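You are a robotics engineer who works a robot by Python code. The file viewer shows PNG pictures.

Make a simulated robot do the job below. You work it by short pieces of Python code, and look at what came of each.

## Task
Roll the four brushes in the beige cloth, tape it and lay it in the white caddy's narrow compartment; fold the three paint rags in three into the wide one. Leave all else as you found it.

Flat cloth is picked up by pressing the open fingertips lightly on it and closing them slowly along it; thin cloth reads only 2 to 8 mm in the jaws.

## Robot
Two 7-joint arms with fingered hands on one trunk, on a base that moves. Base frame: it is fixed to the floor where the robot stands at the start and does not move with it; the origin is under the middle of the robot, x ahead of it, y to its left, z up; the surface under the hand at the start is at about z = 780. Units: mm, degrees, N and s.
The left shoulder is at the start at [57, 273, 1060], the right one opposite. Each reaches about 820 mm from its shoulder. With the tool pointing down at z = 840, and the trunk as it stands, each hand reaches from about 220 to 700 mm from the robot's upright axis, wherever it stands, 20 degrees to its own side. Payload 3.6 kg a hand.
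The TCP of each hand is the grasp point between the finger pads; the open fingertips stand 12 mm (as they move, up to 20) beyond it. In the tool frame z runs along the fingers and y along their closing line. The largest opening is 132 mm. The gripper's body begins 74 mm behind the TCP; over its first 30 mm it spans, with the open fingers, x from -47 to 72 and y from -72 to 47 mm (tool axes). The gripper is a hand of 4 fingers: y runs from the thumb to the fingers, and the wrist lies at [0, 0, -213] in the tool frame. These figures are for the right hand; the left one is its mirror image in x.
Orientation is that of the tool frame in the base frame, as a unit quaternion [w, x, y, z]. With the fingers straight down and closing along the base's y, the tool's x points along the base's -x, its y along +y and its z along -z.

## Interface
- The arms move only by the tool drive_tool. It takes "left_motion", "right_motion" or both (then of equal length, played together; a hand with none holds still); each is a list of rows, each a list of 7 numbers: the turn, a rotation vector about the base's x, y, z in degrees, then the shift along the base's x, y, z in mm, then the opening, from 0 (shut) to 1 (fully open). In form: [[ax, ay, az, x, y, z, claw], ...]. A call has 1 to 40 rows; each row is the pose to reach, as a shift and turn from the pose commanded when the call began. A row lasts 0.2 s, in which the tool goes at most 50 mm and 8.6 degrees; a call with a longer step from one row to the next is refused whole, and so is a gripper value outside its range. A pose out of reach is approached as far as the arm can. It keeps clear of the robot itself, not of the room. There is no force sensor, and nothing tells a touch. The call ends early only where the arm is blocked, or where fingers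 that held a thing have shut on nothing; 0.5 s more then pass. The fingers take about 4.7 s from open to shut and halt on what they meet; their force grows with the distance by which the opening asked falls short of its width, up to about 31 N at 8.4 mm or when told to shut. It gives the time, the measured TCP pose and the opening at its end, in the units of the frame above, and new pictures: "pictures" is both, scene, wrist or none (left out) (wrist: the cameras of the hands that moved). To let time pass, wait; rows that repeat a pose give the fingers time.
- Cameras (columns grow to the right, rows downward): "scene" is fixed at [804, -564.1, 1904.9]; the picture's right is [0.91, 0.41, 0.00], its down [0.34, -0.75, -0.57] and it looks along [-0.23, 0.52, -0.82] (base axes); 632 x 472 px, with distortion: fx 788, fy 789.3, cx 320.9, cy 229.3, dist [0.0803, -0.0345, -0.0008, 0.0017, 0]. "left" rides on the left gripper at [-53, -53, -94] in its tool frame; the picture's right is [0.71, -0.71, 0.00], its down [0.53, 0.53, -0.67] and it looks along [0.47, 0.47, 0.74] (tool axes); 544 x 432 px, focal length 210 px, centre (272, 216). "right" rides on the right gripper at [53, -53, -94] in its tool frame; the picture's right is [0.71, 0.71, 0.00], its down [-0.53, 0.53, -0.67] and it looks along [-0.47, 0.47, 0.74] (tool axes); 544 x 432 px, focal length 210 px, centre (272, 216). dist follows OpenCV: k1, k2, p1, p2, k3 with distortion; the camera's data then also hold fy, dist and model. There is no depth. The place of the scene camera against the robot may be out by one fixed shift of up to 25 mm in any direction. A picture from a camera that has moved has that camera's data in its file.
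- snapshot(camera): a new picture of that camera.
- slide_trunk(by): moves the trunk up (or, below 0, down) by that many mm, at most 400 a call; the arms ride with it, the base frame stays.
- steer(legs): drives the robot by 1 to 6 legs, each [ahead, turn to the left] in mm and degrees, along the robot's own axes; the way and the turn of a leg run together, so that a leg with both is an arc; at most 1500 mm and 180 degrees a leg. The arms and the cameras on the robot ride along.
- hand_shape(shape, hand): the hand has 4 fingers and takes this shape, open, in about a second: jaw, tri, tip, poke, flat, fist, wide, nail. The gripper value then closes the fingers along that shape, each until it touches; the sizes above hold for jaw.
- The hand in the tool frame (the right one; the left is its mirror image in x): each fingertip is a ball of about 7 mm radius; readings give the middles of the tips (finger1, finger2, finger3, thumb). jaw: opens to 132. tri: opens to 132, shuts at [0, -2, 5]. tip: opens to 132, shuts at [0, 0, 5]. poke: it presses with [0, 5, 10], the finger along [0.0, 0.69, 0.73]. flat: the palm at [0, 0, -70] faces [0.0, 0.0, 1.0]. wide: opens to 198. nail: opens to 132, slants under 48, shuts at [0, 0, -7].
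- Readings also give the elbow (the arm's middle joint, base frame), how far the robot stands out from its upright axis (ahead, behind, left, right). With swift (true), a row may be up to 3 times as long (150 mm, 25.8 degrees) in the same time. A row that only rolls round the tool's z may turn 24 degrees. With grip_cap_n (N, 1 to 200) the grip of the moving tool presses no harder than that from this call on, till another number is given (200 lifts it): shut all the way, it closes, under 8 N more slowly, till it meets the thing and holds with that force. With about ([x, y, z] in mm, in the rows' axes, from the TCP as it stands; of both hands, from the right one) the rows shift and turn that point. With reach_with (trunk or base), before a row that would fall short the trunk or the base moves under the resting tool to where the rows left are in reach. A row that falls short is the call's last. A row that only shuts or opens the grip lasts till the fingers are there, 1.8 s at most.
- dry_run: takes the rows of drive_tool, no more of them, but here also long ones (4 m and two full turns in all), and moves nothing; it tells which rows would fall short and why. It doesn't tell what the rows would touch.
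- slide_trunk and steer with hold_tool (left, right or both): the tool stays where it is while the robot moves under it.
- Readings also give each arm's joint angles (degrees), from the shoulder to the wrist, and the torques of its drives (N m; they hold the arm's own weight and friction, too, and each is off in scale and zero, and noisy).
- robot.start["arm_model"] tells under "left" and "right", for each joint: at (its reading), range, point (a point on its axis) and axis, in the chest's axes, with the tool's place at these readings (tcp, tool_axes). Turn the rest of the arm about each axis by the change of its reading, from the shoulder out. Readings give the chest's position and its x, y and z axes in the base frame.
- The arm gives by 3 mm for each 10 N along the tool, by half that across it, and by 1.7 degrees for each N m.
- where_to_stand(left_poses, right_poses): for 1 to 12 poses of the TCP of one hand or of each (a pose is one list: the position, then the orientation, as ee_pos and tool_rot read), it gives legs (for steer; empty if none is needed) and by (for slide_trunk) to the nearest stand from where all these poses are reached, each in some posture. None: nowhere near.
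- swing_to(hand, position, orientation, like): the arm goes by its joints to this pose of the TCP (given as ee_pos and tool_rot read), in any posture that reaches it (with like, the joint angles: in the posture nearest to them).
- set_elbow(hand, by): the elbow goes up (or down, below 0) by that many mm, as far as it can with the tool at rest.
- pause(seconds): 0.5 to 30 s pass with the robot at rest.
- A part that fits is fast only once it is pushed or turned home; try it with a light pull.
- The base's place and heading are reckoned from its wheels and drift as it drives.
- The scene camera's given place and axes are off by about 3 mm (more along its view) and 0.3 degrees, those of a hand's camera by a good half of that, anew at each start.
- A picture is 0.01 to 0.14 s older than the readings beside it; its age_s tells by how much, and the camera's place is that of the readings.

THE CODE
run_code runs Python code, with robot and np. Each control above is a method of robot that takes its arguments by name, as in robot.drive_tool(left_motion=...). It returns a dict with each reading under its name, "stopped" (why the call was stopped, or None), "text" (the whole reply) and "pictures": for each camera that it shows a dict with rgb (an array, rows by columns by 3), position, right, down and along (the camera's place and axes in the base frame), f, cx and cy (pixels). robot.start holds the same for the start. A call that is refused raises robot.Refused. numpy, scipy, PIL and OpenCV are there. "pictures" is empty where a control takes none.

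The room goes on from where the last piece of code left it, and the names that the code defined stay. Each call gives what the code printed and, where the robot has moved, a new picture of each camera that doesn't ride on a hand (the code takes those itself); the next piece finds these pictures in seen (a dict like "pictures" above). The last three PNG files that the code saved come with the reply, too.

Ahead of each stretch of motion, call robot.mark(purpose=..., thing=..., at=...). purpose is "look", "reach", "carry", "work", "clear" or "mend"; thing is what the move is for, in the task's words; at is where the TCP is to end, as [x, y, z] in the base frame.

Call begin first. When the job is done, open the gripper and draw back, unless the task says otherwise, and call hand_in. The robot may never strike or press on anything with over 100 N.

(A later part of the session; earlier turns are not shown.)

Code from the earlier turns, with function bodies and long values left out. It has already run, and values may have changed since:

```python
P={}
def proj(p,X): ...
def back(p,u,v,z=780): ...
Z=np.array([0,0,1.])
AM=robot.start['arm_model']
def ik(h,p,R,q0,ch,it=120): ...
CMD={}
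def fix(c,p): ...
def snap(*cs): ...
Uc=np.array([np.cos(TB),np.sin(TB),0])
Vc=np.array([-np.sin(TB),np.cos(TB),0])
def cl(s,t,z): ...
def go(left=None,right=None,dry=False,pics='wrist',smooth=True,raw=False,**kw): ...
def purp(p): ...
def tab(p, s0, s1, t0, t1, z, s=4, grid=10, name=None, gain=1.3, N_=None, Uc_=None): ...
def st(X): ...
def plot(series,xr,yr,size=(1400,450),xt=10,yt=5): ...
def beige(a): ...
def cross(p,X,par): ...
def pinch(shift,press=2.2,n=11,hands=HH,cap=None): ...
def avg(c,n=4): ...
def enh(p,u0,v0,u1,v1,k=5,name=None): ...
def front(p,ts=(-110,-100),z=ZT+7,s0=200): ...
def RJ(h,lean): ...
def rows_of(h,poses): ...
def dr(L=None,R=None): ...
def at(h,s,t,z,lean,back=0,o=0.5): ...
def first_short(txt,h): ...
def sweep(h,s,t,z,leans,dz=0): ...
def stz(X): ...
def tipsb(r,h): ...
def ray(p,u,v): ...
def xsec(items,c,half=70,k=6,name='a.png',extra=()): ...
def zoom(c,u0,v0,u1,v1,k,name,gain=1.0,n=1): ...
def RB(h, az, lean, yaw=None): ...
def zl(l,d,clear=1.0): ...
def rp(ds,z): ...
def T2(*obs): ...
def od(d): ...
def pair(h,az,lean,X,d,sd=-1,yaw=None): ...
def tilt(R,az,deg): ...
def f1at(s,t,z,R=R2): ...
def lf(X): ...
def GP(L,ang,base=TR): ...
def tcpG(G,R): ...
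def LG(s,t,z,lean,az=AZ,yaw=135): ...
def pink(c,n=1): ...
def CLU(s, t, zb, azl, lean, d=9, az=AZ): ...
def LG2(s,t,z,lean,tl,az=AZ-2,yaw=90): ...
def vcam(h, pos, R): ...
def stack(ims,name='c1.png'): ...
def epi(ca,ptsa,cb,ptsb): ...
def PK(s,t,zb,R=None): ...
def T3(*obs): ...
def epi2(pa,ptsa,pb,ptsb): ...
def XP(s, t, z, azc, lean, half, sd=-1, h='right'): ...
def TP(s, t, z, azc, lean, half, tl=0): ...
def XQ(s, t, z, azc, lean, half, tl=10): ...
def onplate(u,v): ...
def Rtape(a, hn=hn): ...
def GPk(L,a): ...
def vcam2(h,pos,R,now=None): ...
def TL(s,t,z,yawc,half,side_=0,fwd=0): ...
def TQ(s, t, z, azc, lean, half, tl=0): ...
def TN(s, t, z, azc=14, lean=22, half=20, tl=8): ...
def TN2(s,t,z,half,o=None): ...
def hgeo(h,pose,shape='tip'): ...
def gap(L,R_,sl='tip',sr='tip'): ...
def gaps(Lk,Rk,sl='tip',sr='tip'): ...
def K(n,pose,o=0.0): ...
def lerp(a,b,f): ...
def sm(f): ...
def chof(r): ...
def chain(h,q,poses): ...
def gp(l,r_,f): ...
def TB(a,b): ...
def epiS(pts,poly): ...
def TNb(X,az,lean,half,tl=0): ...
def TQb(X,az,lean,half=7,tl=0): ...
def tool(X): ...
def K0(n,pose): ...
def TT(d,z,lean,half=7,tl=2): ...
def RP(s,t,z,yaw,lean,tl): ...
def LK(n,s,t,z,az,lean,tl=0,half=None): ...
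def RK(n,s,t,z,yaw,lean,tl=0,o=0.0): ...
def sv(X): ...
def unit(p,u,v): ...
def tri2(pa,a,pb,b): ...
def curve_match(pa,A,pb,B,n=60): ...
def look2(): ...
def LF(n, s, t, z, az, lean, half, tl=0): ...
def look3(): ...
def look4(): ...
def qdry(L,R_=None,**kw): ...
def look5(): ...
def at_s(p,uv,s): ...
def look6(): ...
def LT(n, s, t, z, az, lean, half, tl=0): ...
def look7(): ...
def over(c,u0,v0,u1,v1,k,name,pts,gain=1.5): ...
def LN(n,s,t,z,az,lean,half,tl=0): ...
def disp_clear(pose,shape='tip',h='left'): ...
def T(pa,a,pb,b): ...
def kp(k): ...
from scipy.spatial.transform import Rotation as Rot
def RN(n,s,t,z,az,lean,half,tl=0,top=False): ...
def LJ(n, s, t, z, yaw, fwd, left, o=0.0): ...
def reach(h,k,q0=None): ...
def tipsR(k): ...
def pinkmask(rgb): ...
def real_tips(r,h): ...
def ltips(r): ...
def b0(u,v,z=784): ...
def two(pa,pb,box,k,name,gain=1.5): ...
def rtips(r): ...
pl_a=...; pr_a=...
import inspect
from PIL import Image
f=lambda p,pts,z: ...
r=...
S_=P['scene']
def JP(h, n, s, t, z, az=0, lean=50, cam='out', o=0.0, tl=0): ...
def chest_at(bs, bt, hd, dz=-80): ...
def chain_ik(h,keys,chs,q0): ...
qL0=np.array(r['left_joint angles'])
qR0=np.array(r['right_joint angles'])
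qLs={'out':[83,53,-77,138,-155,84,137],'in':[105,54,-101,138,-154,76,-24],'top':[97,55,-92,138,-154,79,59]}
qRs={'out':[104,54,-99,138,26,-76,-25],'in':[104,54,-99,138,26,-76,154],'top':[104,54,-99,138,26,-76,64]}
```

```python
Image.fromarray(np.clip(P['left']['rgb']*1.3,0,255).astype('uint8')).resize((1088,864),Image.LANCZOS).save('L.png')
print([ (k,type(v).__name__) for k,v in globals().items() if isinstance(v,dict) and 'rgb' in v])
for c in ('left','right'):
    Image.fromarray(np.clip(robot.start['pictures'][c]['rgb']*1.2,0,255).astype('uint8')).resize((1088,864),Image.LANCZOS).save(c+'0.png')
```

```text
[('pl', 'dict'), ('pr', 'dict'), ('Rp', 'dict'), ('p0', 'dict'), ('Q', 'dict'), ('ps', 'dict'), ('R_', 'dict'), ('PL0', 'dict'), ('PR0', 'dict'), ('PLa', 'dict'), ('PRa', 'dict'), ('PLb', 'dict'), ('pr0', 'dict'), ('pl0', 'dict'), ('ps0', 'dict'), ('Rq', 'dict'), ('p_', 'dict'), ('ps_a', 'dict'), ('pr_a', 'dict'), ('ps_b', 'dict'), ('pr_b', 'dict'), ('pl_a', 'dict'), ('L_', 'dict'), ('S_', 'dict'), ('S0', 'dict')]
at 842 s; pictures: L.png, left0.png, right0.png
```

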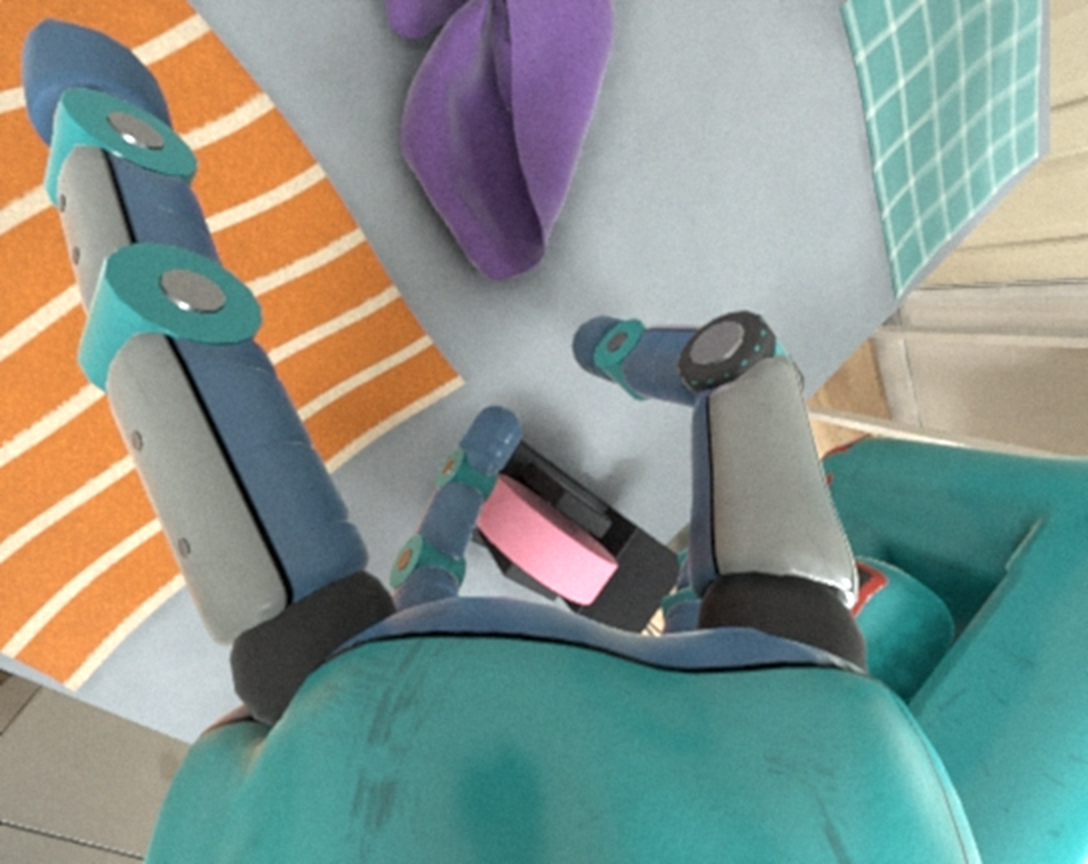

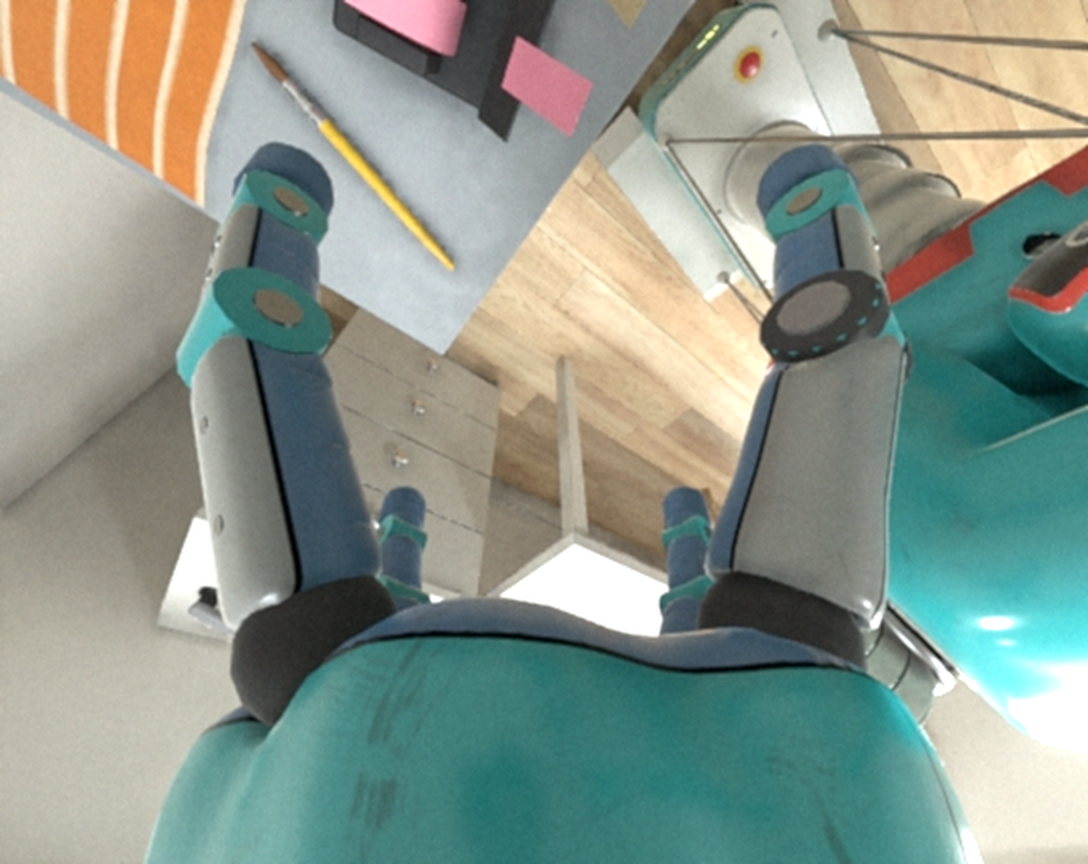

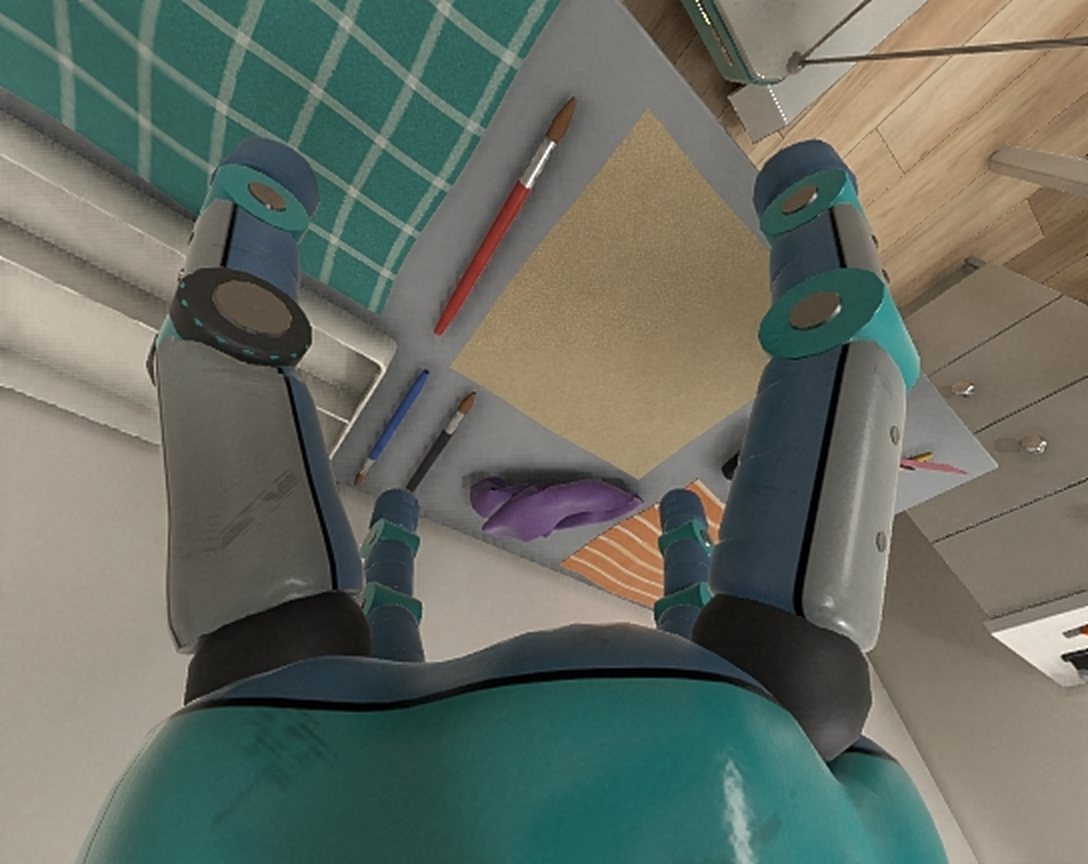

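```python
L_=P['left']
print('shelf',[np.round(sv(back(L_,u/2,v/2,0))) for u,v in ((808,408),(868,340),(835,372))])
p0l=fix('left',robot.start['pictures']['left']); p0r=fix('right',robot.start['pictures']['right'])
print('base (start frame)',[np.round(back(p0l,u/2,v/2,z)) for u,v,z in ((590,148,100),(705,300,100),(630,108,100),(645,100,220),(735,5,220))],[np.round(back(p0r,u/2,v/2,z)) for u,v,z in ((752,143,100),(728,96,100),(725,75,220))])
print('left leg, cabinet',[np.round(sv(back(p0l,u/2,v/2,0))) for u,v in ((562,358),(498,385))])
for nm in ('pl','PL0','PLa','PLb','pl0','pl_a'):
    print(nm,np.round(sv(globals()[nm]['position'])),np.round(globals()[nm]['along'],2))
Image.fromarray(np.hstack([np.clip(globals()[nm]['rgb']*1.2,0,255).astype('uint8') for nm in ('pl','PLb','pl_a')])).save('L.png')
```

```text
shelf [array([-945., -873.,    0.]), array([ -914., -1257.,     0.]), array([ -910., -1050.,     0.])]
base (start frame) [array([257., 221., 100.]), array([-221.,  224.,  100.]), array([252., 119., 100.]), array([262., 100., 220.]), array([259., -73., 220.])] [array([256., 215., 100.]), array([254., 114., 100.]), array([268.,  52., 220.])]
left leg, cabinet [array([-468.,  707.,    0.]), array([-368.,  926.,    0.])]
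pl [310.  13. 924.] [-0.4  -0.37 -0.84]
PL0 [ 97.  30. 922.] [ 0.5  -0.51 -0.7 ]
PLa [ 90.  11. 929.] [ 0.4  -0.5  -0.77]
PLb [123.  45. 934.] [ 0.32 -0.51 -0.8 ]
pl0 [171.  91. 968.] [ 0.07 -0.5  -0.86]
pl_a [ 179.  257. 1067.] [ 0.15 -0.57 -0.81]
at 842 s; pictures: L.png
```

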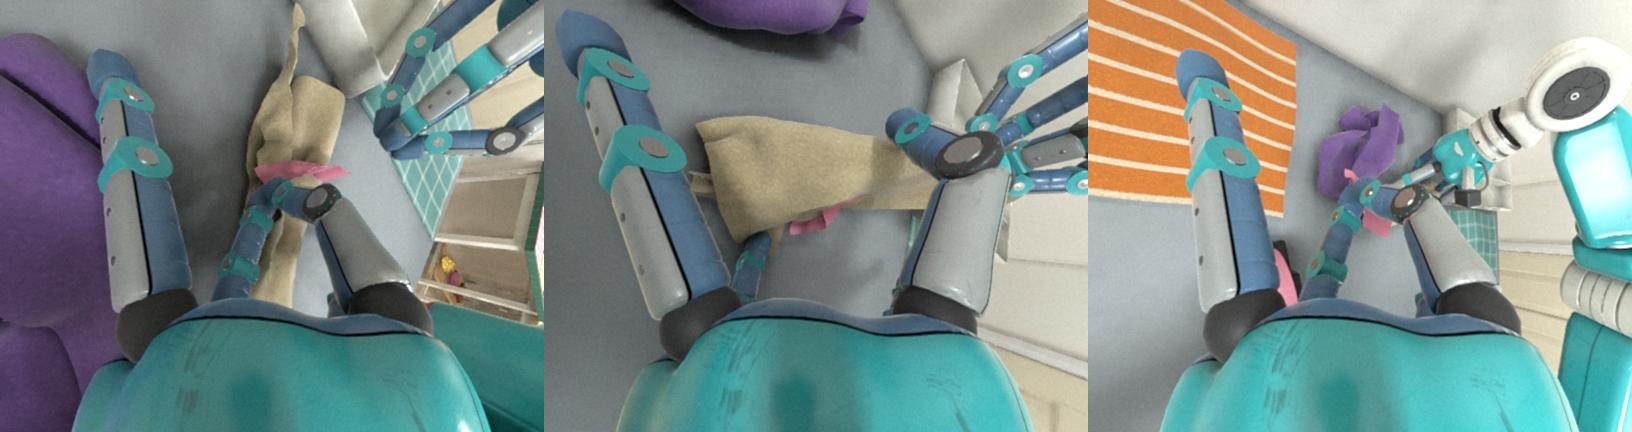

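```python
def cropat(p,X,half=60,size=520,gain=1.8):
    uv=np.ravel(proj(p,X)); 
    if np.isnan(uv).any(): return None
    d=np.dot(X-p['position'],p['along']); h=int(np.clip(p['f']*120/d,40,170))
    u0,v0=int(uv[0]-h),int(uv[1]-h)
    im=Image.fromarray(np.clip(p['rgb']*gain,0,255).astype('uint8')).crop((u0,v0,u0+2*h,v0+2*h)).resize((size,size),Image.LANCZOS)
    return im
X=cl(320,50,805)
cands={k:v for k,v in globals().items() if isinstance(v,dict) and 'rgb' in v and 'position' in v}
cands['p0r']=p0r
sel=[]
for k,v in cands.items():
    uv=np.ravel(proj(v,X))
    if not np.isnan(uv).any() and 30<uv[0]<v['rgb'].shape[1]-30 and 10<uv[1]<300 and v['rgb'].shape[1]==544: sel.append(k); print(k,np.round(sv(v['position'])),np.round(uv))
ims=[cropat(cands[k],X) for k in sel][:8]
W=Image.new('RGB',(520*4,520*2))
for i,im in enumerate(ims): W.paste(im,(520*(i%4),520*(i//4)))
W.save('P.png')
```

```text
pl [310.  13. 924.] [ 42. 260.]
Q [  77. -165.  959.] [159. 289.]
pl0 [171.  91. 968.] [263.  17.]
Rq [141. -25. 941.] [402. 201.]
p_ [282. -24. 949.] [499.  45.]
pr_a [223.  11. 926.] [475. 235.]
pl_a [ 179.  257. 1067.] [282. 148.]
L_ [ 263.  203. 1036.] [260.  10.]
p0r [  19. -192. 1110.] [272. 251.]
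at 842 s; pictures: none, as the robot has not moved
```

View /workdir/runs/start0/P.png

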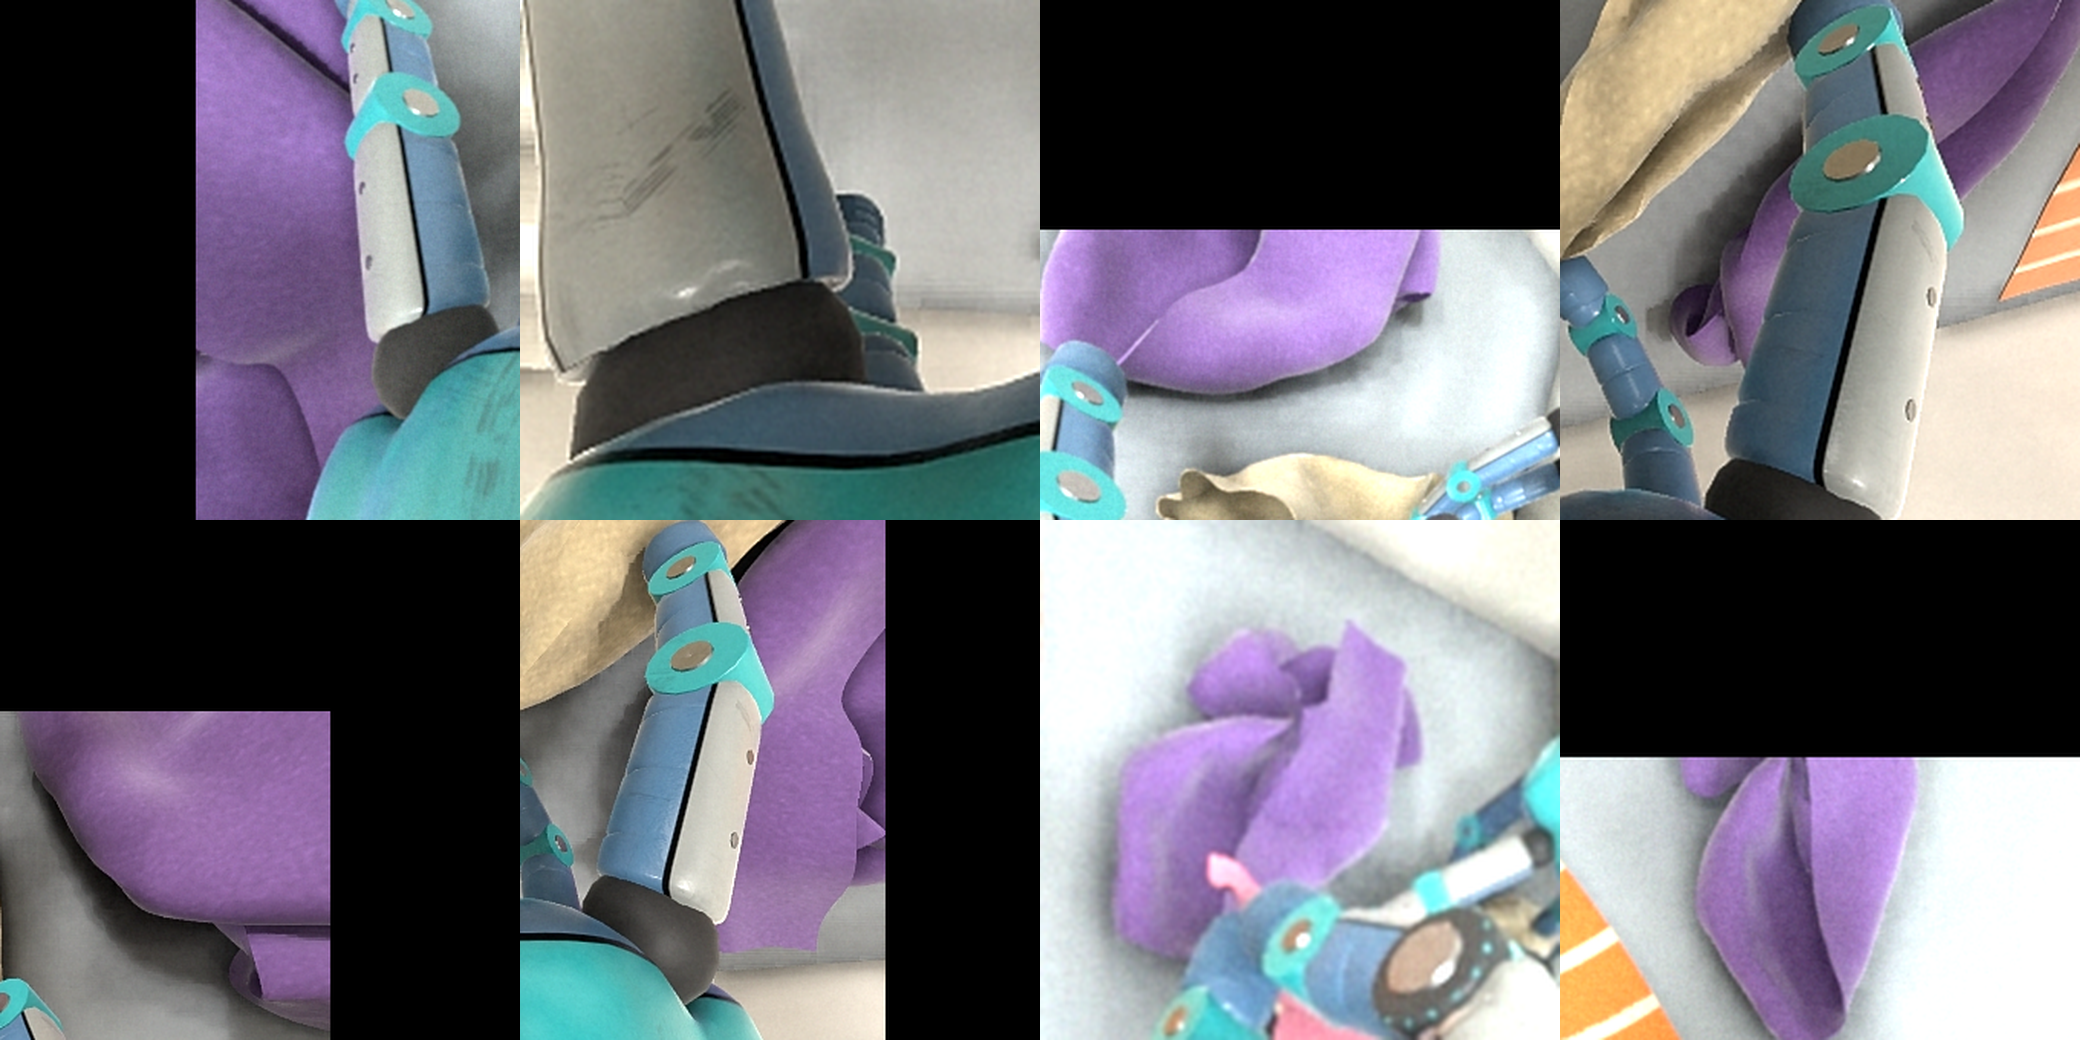

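```python
P['a']=pr_a; P['b']=pl_a
zoom('a',380,200,544,400,5,'Az.png',1.9)
zoom('b',240,90,330,200,9,'Bz.png',1.4)
zoom('scene',425,262,485,345,12,'Sz.png',1.9,8)
```

```text
at 842 s; pictures: Az.png, Bz.png, Sz.png
```

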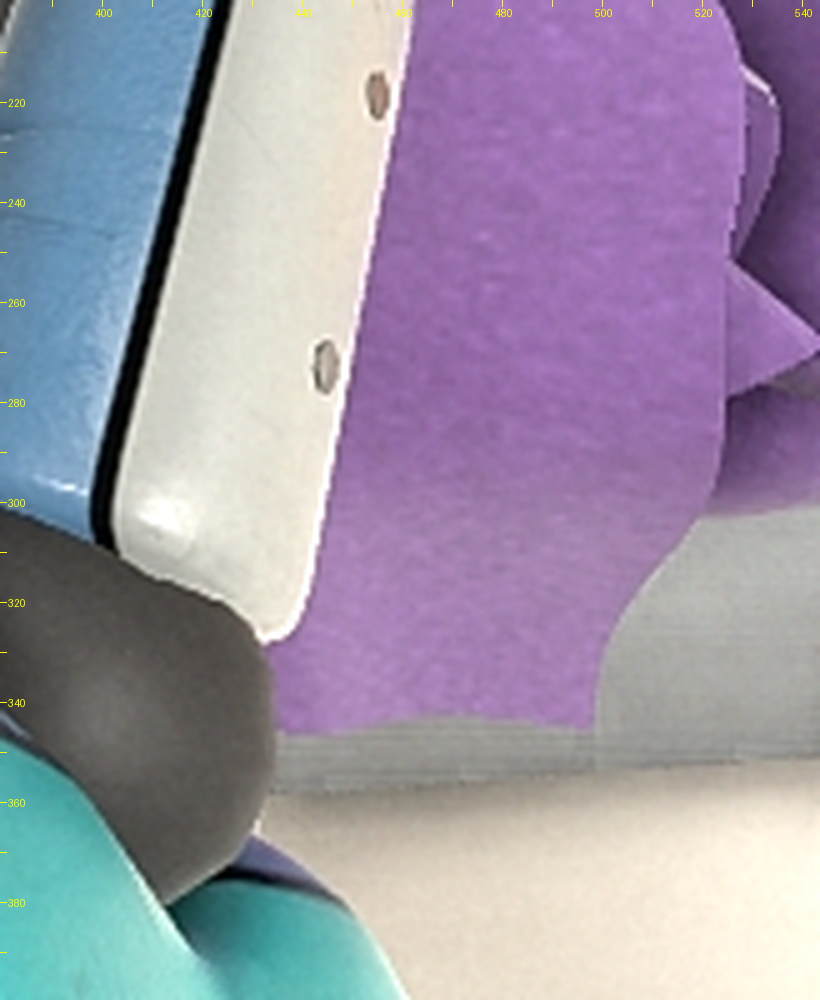

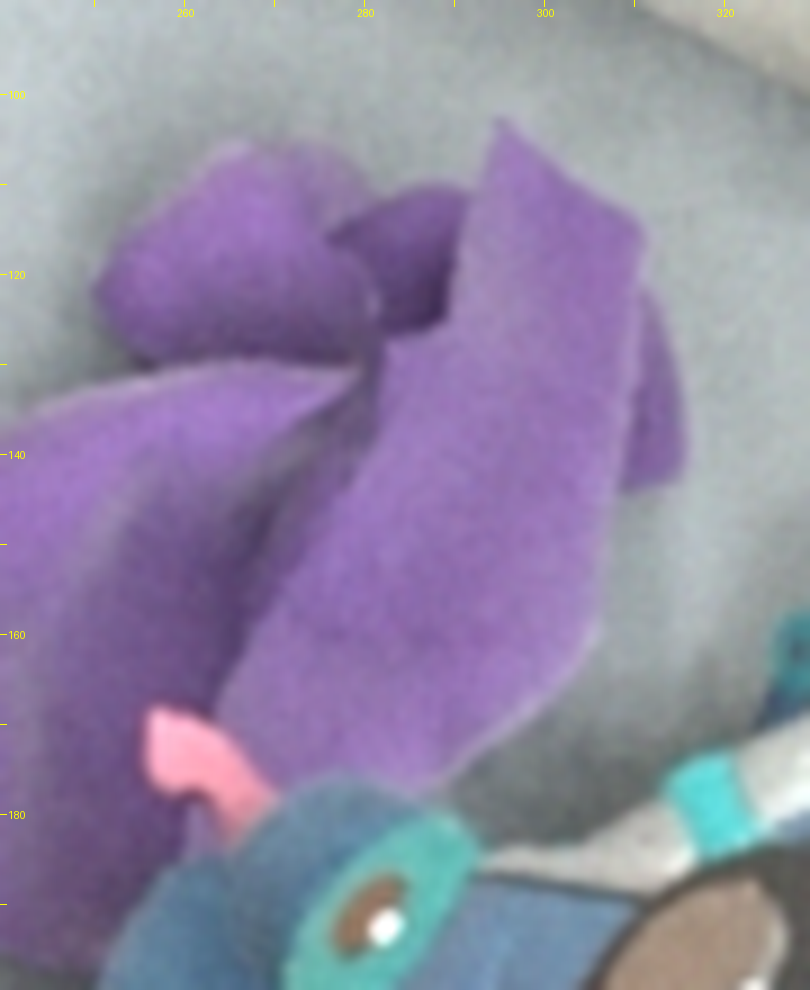

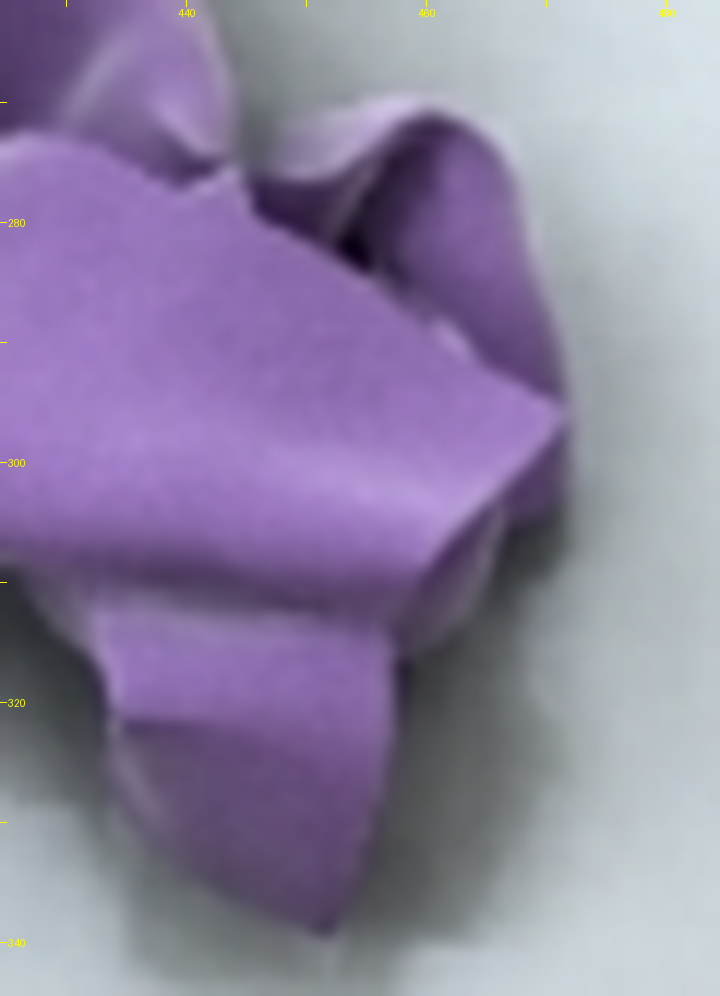

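```python
S_=P['scene']
print('C1',T(S_,(471.5,295.7),pr_a,(498,345)),T(S_,(471.5,295.7),pl_a,(295,102.5)),T(pr_a,(498,345),pl_a,(295,102.5)))
print('short edge',T(S_,(460,307),pl_a,(311,115)),T(S_,(462,305),pr_a,(436,346)),T(S_,(465,302),pr_a,(465,343)))
print('notch',T(S_,(444,275.5),pr_a,(544,269)),T(S_,(444,275.5),pl_a,(282.5,128)))
print('long edge',T(S_,(455,284),pr_a,(520,302)),T(S_,(463,291),pr_a,(502,322)))
for z in (830,840): print(z,f(S_,((471.5,295.7),(460,307),(455,284),(452,339)),z)) if False else print(z,[np.round(sv(back(S_,u,v,z)))[:2] for u,v in ((471.5,295.7),(460,307),(455,284),(452,339))])
```

```text
C1 (array([384.7,  40.4, 823.1]), np.float64(0.4)) (array([387.4,  41.2, 825.7]), np.float64(6.7)) (array([391.9,  40.4, 821.3]), np.float64(5.1))
short edge (array([374.1,  11.7, 832.4]), np.float64(6.4)) (array([372.7,  12.4, 830.2]), np.float64(5.4)) (array([377.1,  25.1, 825.2]), np.float64(0.0))
notch (array([335.7,  65.4, 821.2]), np.float64(0.1)) (array([338.2,  65. , 824.4]), np.float64(5.8))
long edge (array([355.7,  55. , 820.8]), np.float64(0.5)) (array([370.3,  46.3, 820.1]), np.float64(1.0))
830 [array([384.,  36.]), array([371.,  11.]), array([356.,  50.]), array([371., -47.])]
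840 [array([384.,  30.]), array([371.,   5.]), array([356.,  43.]), array([370., -52.])]
at 842 s; pictures: none, as the robot has not moved
```

```python
chn=chof(r); qL0=np.array(r['left_joint angles']); qR0=np.array(r['right_joint angles'])
for az,lean in ((-75,45),(-80,45),(-85,50),(-90,50)):
  for cam in ('out','top'):
    k=JP('left',1,363,40,821,az,lean,cam,0.17)
    g=hgeo('left',kp(k),'jaw'); smax=max(stz(x)[0]+rr for x,rr in zip(*g))
    print(az,lean,cam,chain_ik('left',[k],[chn],qL0),'smax',round(smax),'turn',round(np.degrees((k[2]*CMD['left'][1].inv()).magnitude())))
for cam in ('out','top','in'):
    k=JP('right',1,170,-190,930,60,55,cam,0.3)
    print(cam,chain_ik('right',[k],[chn],qR0),'turn',round(np.degrees((k[2]*CMD['right'][1].inv()).magnitude())))
```

```text
-75 45 out [(0.1, [100, 28, -79, 46, -50, 55, -5], 44, [72, 333, 981])] smax 434 turn 46
-75 45 top [(0.0, [96, 26, -68, 46, -63, 59, -92], 44, [73, 333, 962])] smax 405 turn 46
-80 45 out [(0.1, [100, 24, -77, 37, -48, 62, -14], 35, [73, 313, 976])] smax 442 turn 42
-80 45 top [(0.1, [97, 23, -66, 37, -60, 65, -102], 35, [74, 313, 962])] smax 407 turn 50
-85 50 out [(0.2, [99, 20, -74, 28, -43, 68, -26], 25, [74, 298, 963])] smax 449 turn 41
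-85 50 top [(0.0, [96, 19, -62, 28, -55, 70, -114], 25, [73, 296, 954])] smax 408 turn 55
-90 50 out [(7.0, [100, 15, -77, 16, -37, 75, -34], 14, [67, 243, 962])] smax 456 turn 38
-90 50 top [(6.7, [101, 9, -69, 4, -44, 80, -128], 2, [71, 263, 962])] smax 409 turn 59
out [(23.6, [154, 99, -145, 122, 155, -28, 170], 2, [-131, -516, 1104])] turn 160
top [(0.1, [117, 105, -99, 128, 130, -33, 109], 16, [-139, -532, 1069])] turn 84
in [(0.1, [112, 106, -94, 128, 130, -33, 19], 16, [-139, -533, 1066])] turn 57
at 842 s; pictures: none, as the robot has not moved
```

```python
kl=[JP('left',8,300,130,895,-74,42,'out',0.45),JP('left',7,352,78,850,-74,45,'out',0.2)]
kr=[JP('right',7,235,-290,915,20,30,'in',0.6),JP('right',10,185,-215,905,45,55,'out',0.35)]
print(np.degrees((kr[1][2]*kr[0][2].inv()).magnitude()))
kr=[JP('right',6,240,-300,915,15,25,'in',0.6),JP('right',6,210,-255,915,32,42,'bot',0.5),JP('right',6,185,-215,905,45,55,'out',0.35)]
print(chain_ik('right',kr,[chn]*3,qR0)); print(chain_ik('left',kl,[chn]*2,qL0))
for k in kr: 
    g=hgeo('right',kp(k),'jaw'); print('R zmin',round(min(x[2]-rr for x,rr in zip(*g))))
print([disp_clear(kp(k),'jaw') for k in kl],disp_clear((CMD['left'][0],CMD['left'][1],1.0),'jaw'))
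t=qdry(kl,kr); print(t[:300])
```

```text
161.63542420859986
[(0.0, [125, 92, -101, 109, 102, -68, 75], 34, [-80, -498, 1098]), (0.0, [121, 103, -99, 126, 97, -48, -24], 18, [-128, -526, 1077]), (0.2, [116, 108, -102, 134, 99, -27, -127], 10, [-152, -537, 1063])]
[(0.1, [105, 52, -81, 76, -51, 56, 7], 58, [30, 446, 1043]), (0.1, [101, 37, -80, 57, -50, 55, -2], 54, [63, 378, 1002])]
R zmin 894
R zmin 889
R zmin 880
[(np.float64(73.0), np.float64(86.9)), (np.float64(125.4), np.float64(49.1))] (np.float64(26.6), np.float64(92.4))
right hand would fall short: row 39 (row 39: joint 3, 7 at its end (1 is at the shoulder); short by 2.0 mm and 26.0 degrees; another posture of the arm reaches the last pose; with reach_with the robot looks for a place from which the rows are in reach)
left fingertips at the last pose, as now bent (
at 842 s; pictures: scene
```

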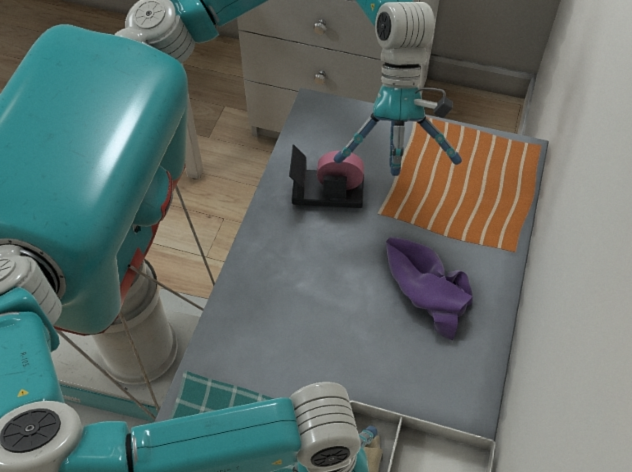

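```python
kl=[JP('left',8,300,128,890,-74,42,'out',0.45),JP('left',7,350,80,848,-74,45,'out',0.2)]
robot.mark(purpose='reach',thing='corner of the purple rag',at=[float(x) for x in JP('left',1,362,40,821,-74,45,'out')[1]])
r=robot.hand_shape(shape='jaw',hand='left'); CMD['left'][2]=1.0
t=qdry(kl,None); print(t[:100])
if t.startswith('every'):
    r=go(kl,None,pics='none')
    print([np.round(sv(x),1) for x in ltips(r)])
    snap()
    Image.fromarray(np.clip(P['left']['rgb']*1.4,0,255).astype('uint8')).resize((1088,864),Image.LANCZOS).save('L.png')
    zoom('scene',400,225,500,350,8,'Sz.png',1.8,6)
```

```text
every row is in reach
left fingertips at the last pose, as now bent (base frame): [[787.0, 183.0, 81
t 846.5 stopped None
left pos [752.  133.4 850.6] d [ 0.4  0.3 -0.9] rot err [-0.2  0.2 -0.3] w 25.7 q [101.  37. -78.  57. -51.  55.  -1.] tq [17.26, 4.09, 5.15, -0.97, 0.46, -0.33, 0.05]
   tips [[-21.2, -0.4, 6.7], [-0.1, 20.3, 5.0], [19.9, 0.1, 4.6], [0.0, -19.0, 4.5]]
[array([362.6,  93.2, 835.4]), array([333.9,  86.2, 836.9]), array([339.5,  67.2, 857.3]), array([365.9,  75.1, 856.9])]
at 847 s; pictures: scene, L.png, Sz.png
```

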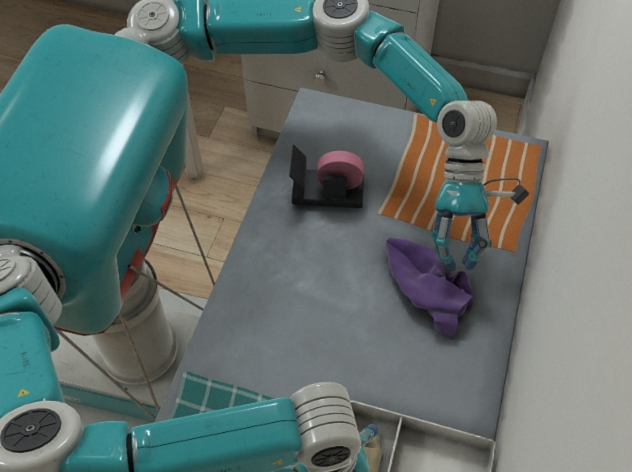

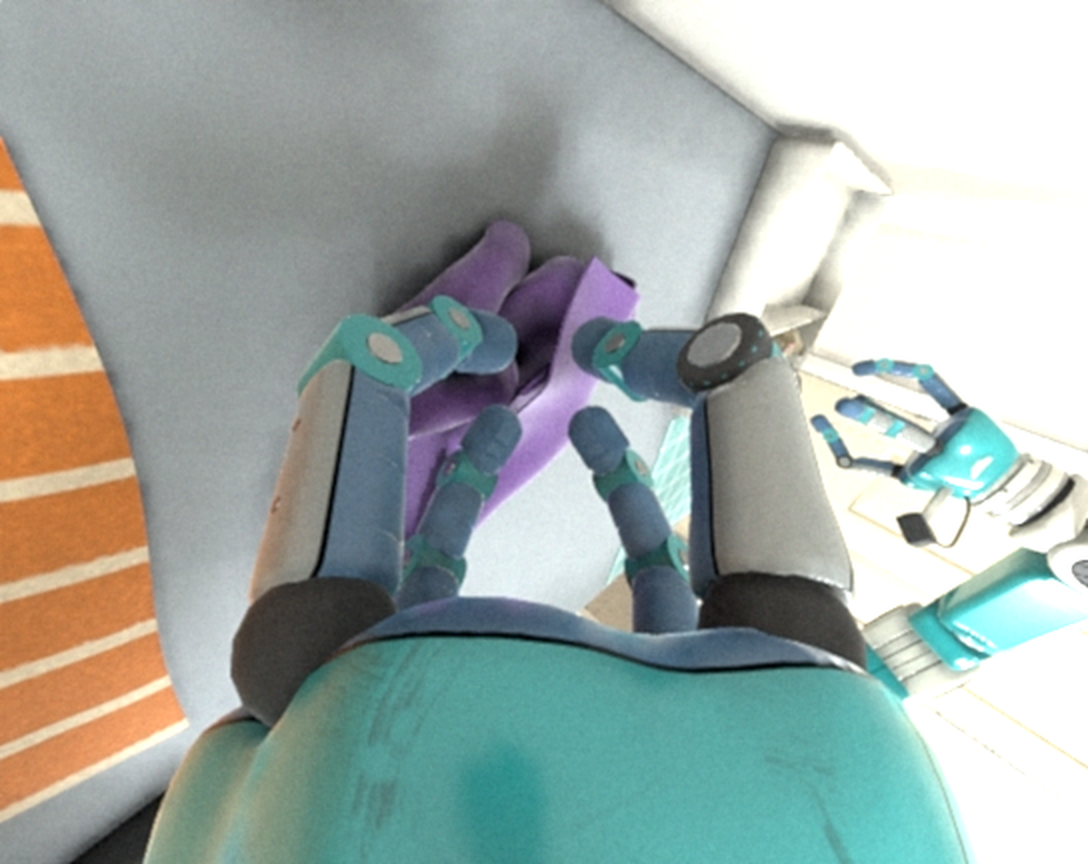

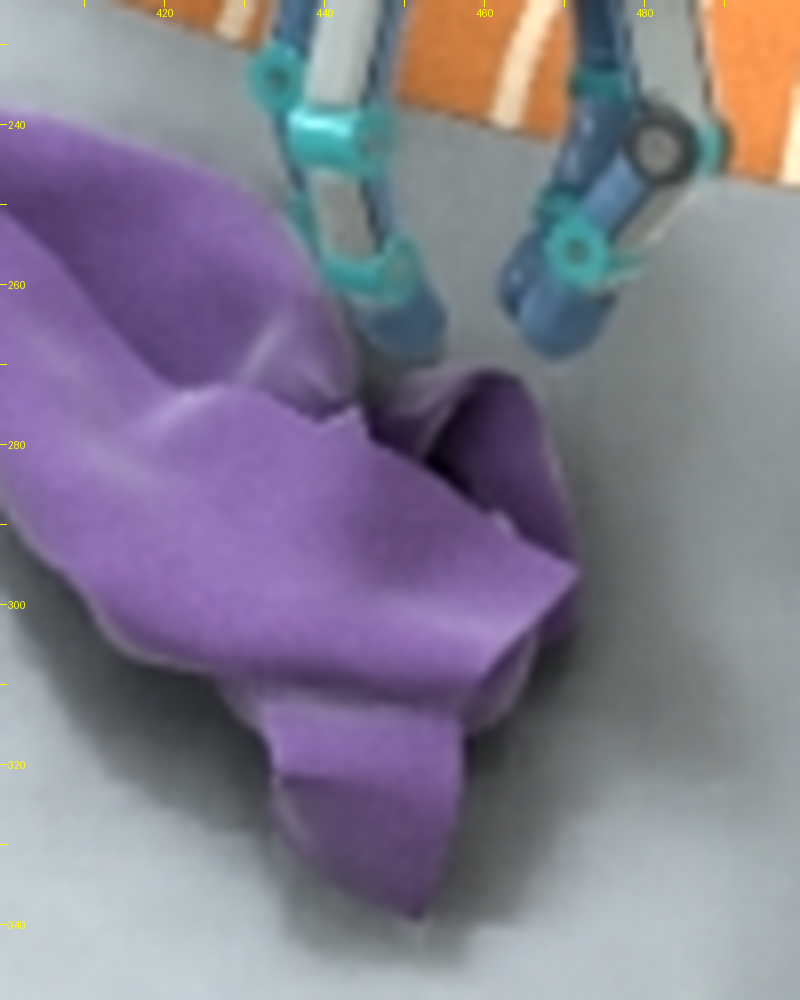

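```python
L_=P['left'];S_=P['scene']
zoom('left',190,90,340,250,6,'Lz.png',1.7,6)
print('C1',T(L_,(298.5,129),S_,(471.5,295.7)),T(L_,(298.5,129),pr_a,(498,345)))
print('short',T(L_,(320,147),S_,(461,306)))
for a in ((288,150),(281,166),(276,186)):
    best=min(((T(L_,a,S_,(444+27.5*f_,278+17.7*f_))) for f_ in np.linspace(0,1,41)),key=lambda x:x[1]); print('long',a,best)
for b in ((447,274),(453,272),(460,270.5),(466,273),(469,285),(471,300)):
    print('lobe',b,min((T(L_,a,S_,b) for a in ((253,111),(262,120),(264,135),(254,147),(247,160),(258,182),(256,195),(240,190),(245,118),(228,134))),key=lambda x:x[1]))
```

```text
C1 (array([384.6,  39.6, 824.7]), np.float64(0.1)) (array([384.1,  39.7, 824. ]), np.float64(1.3))
short (array([372.8,  13.1, 830.4]), np.float64(0.6))
long (288, 150) (array([370.2,  45.5, 824.3]), np.float64(0.4))
long (281, 166) (array([358.6,  49.9, 824.7]), np.float64(0.2))
long (276, 186) (array([344.9,  53.7, 827.3]), np.float64(0.6))
lobe (447, 274) (array([339.3,  75.2, 812.8]), np.float64(0.9))
lobe (453, 272) (array([349.1,  72.5, 826.2]), np.float64(2.2))
lobe (460, 270.5) (array([355.7,  77.1, 830.9]), np.float64(5.2))
lobe (466, 273) (array([366.5,  80.7, 822. ]), np.float64(4.0))
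lobe (469, 285) (array([377.6,  63.3, 815.7]), np.float64(0.4))
lobe (471, 300) (array([387.5,  52.5, 790.3]), np.float64(1.4))
at 847 s; pictures: Lz.png
```

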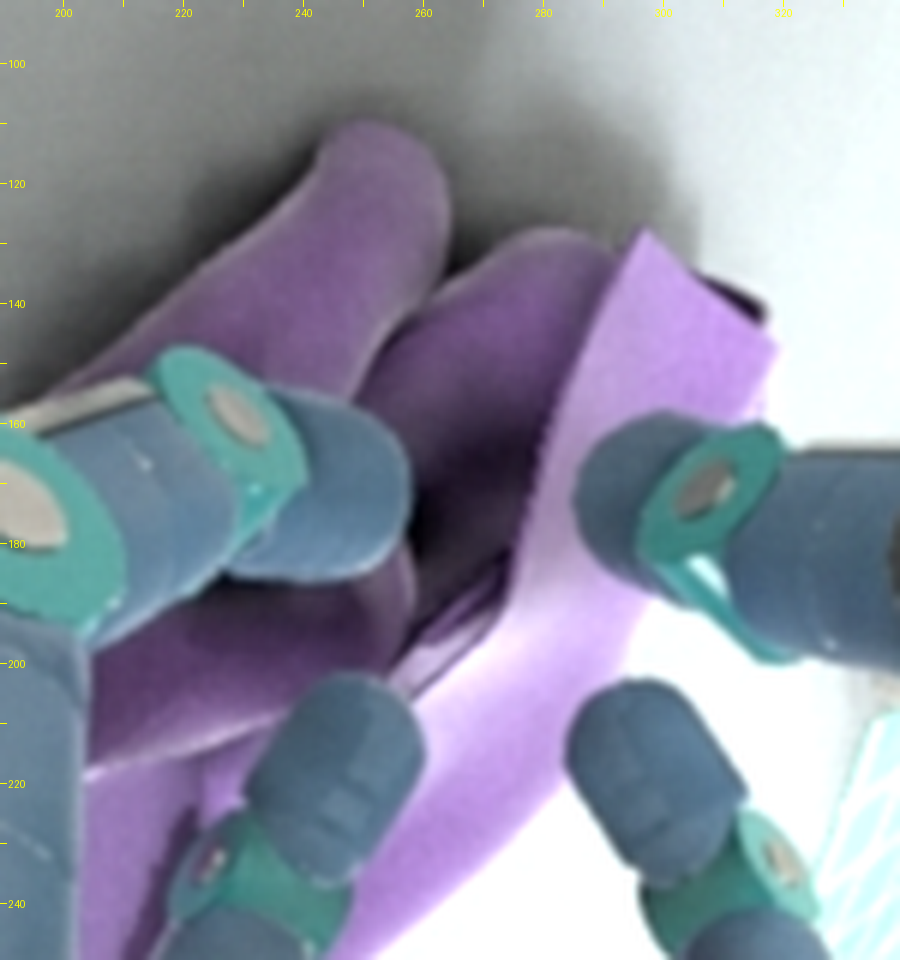

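```python
kl=[JP('left',3,359,60,827,-74,46,'out',0.16),JP('left',3,363,44,824.5,-74,46,'out',0.16),JP('left',2,365,35,825,-74,46,'out',0.16)]
t=qdry(kl,None); print(t[:100])
if t.startswith('every'):
    r=go(kl,None,pics='none')
    print([np.round(sv(x),1) for x in ltips(r)])
    snap()
    zoom('left',190,90,360,250,6,'Lz.png',1.6,4)
    zoom('scene',415,240,505,350,8,'Sz.png',1.8,6)
```

```text
every row is in reach
left fingertips at the last pose, as now bent (base frame): [[783.0, 101.0, 81
t 848.5 stopped None
left pos [771.8  90.5 827.5] d [ 0.3  0.4 -1. ] rot err [-0.   0.4 -0.2] w 21.1 q [100.  27. -78.  46. -52.  55.  -4.] tq [17.48, 4.66, 4.23, -0.55, 0.42, -0.37, 0.09]
   tips [[-17.0, -0.3, 4.9], [0.0, 17.3, 4.4], [17.9, -0.2, 4.7], [0.0, -18.1, 4.7]]
[array([374.8,  46.7, 815.5]), array([351.1,  40.6, 815.7]), array([355.8,  23.6, 833.5]), array([380.1,  30.5, 833.3])]
at 849 s; pictures: scene, Lz.png, Sz.png
```

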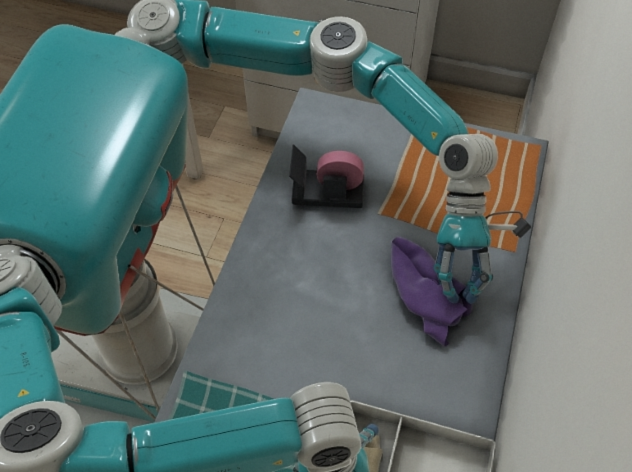

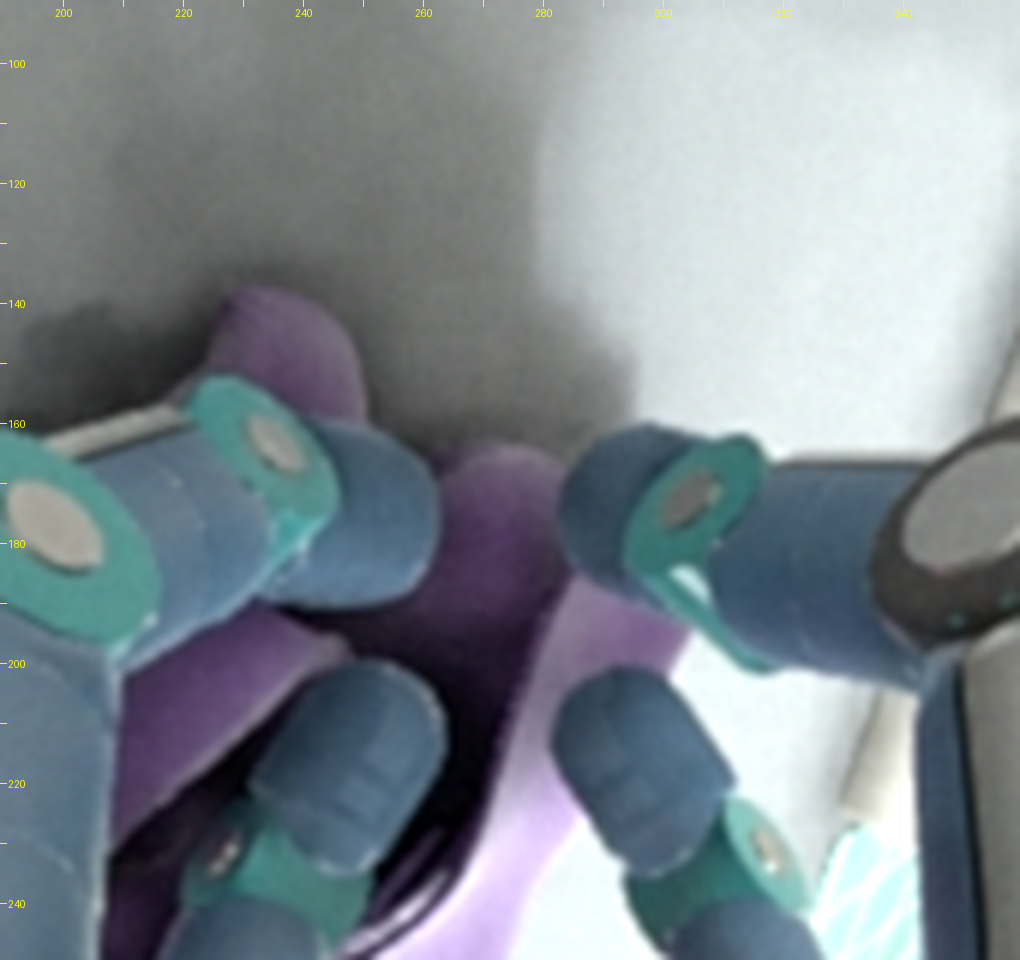

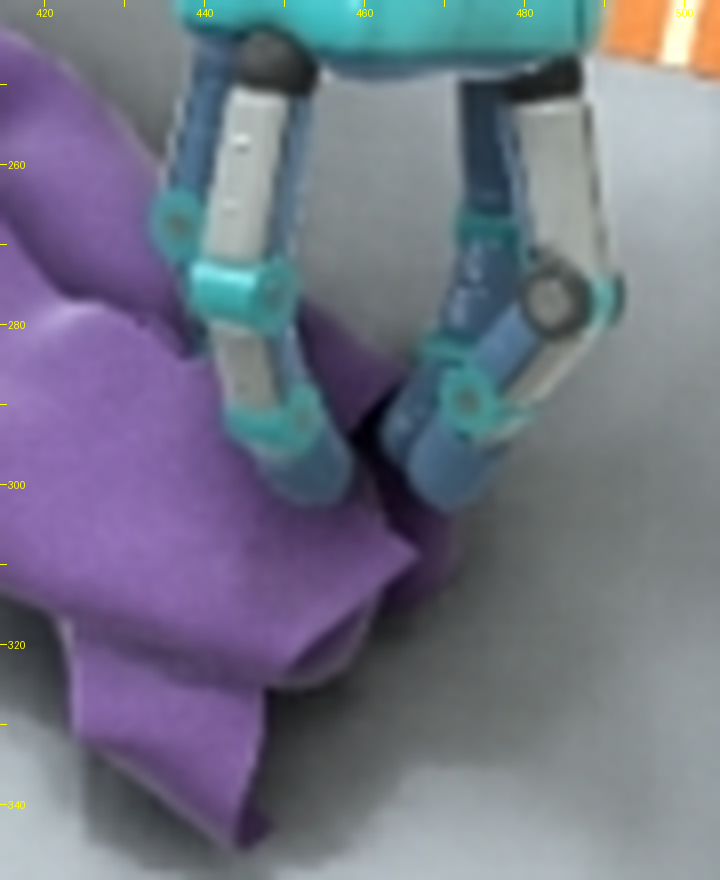

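```python
L_=P['left'];S_=P['scene']
for a in ((284,186),(278,202),(273,218),(268,236),(262,246)):
    best=min(((T(L_,a,S_,(466.5-26.5*f_,308-24*f_))) for f_ in np.linspace(0,1,61)),key=lambda x:x[1]); print('long',a,best)
print([np.round(sv(back(S_,u,v,z))) for u,v,z in ((466.5,308,825),(450,323,830),(440,284,824),(458,297,825))])
print('lobe',T(L_,(233,137),S_,(471,303)),T(L_,(248,198),S_,(458,292)),T(L_,(248,198),S_,(463,286)),T(L_,(275,163),S_,(466,314)))
Image.fromarray(np.clip(P['left']['rgb']*1.3,0,255).astype('uint8')).resize((1088,864),Image.LANCZOS).save('L.png')
```

```text
long (284, 186) (array([369.7,  24.2, 822.6]), np.float64(0.3))
long (278, 202) (array([360.7,  28.8, 824.3]), np.float64(0.2))
long (273, 218) (array([351.2,  33.2, 826.6]), np.float64(0.4))
long (268, 236) (array([341.2,  37.8, 829.4]), np.float64(0.2))
long (262, 246) (array([334.7,  41.7, 829.5]), np.float64(0.1))
[array([382.,  15., 825.]), array([362., -21., 830.]), array([333.,  46., 824.]), array([365.,  31., 825.])]
lobe (array([389.5,  44.4, 794. ]), np.float64(3.9)) (array([363.1,  45.9, 815.1]), np.float64(0.6)) (array([368.5,  54.1, 823. ]), np.float64(0.1)) (array([380.9,  16.6, 806.1]), np.float64(5.4))
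at 849 s; pictures: L.png
```

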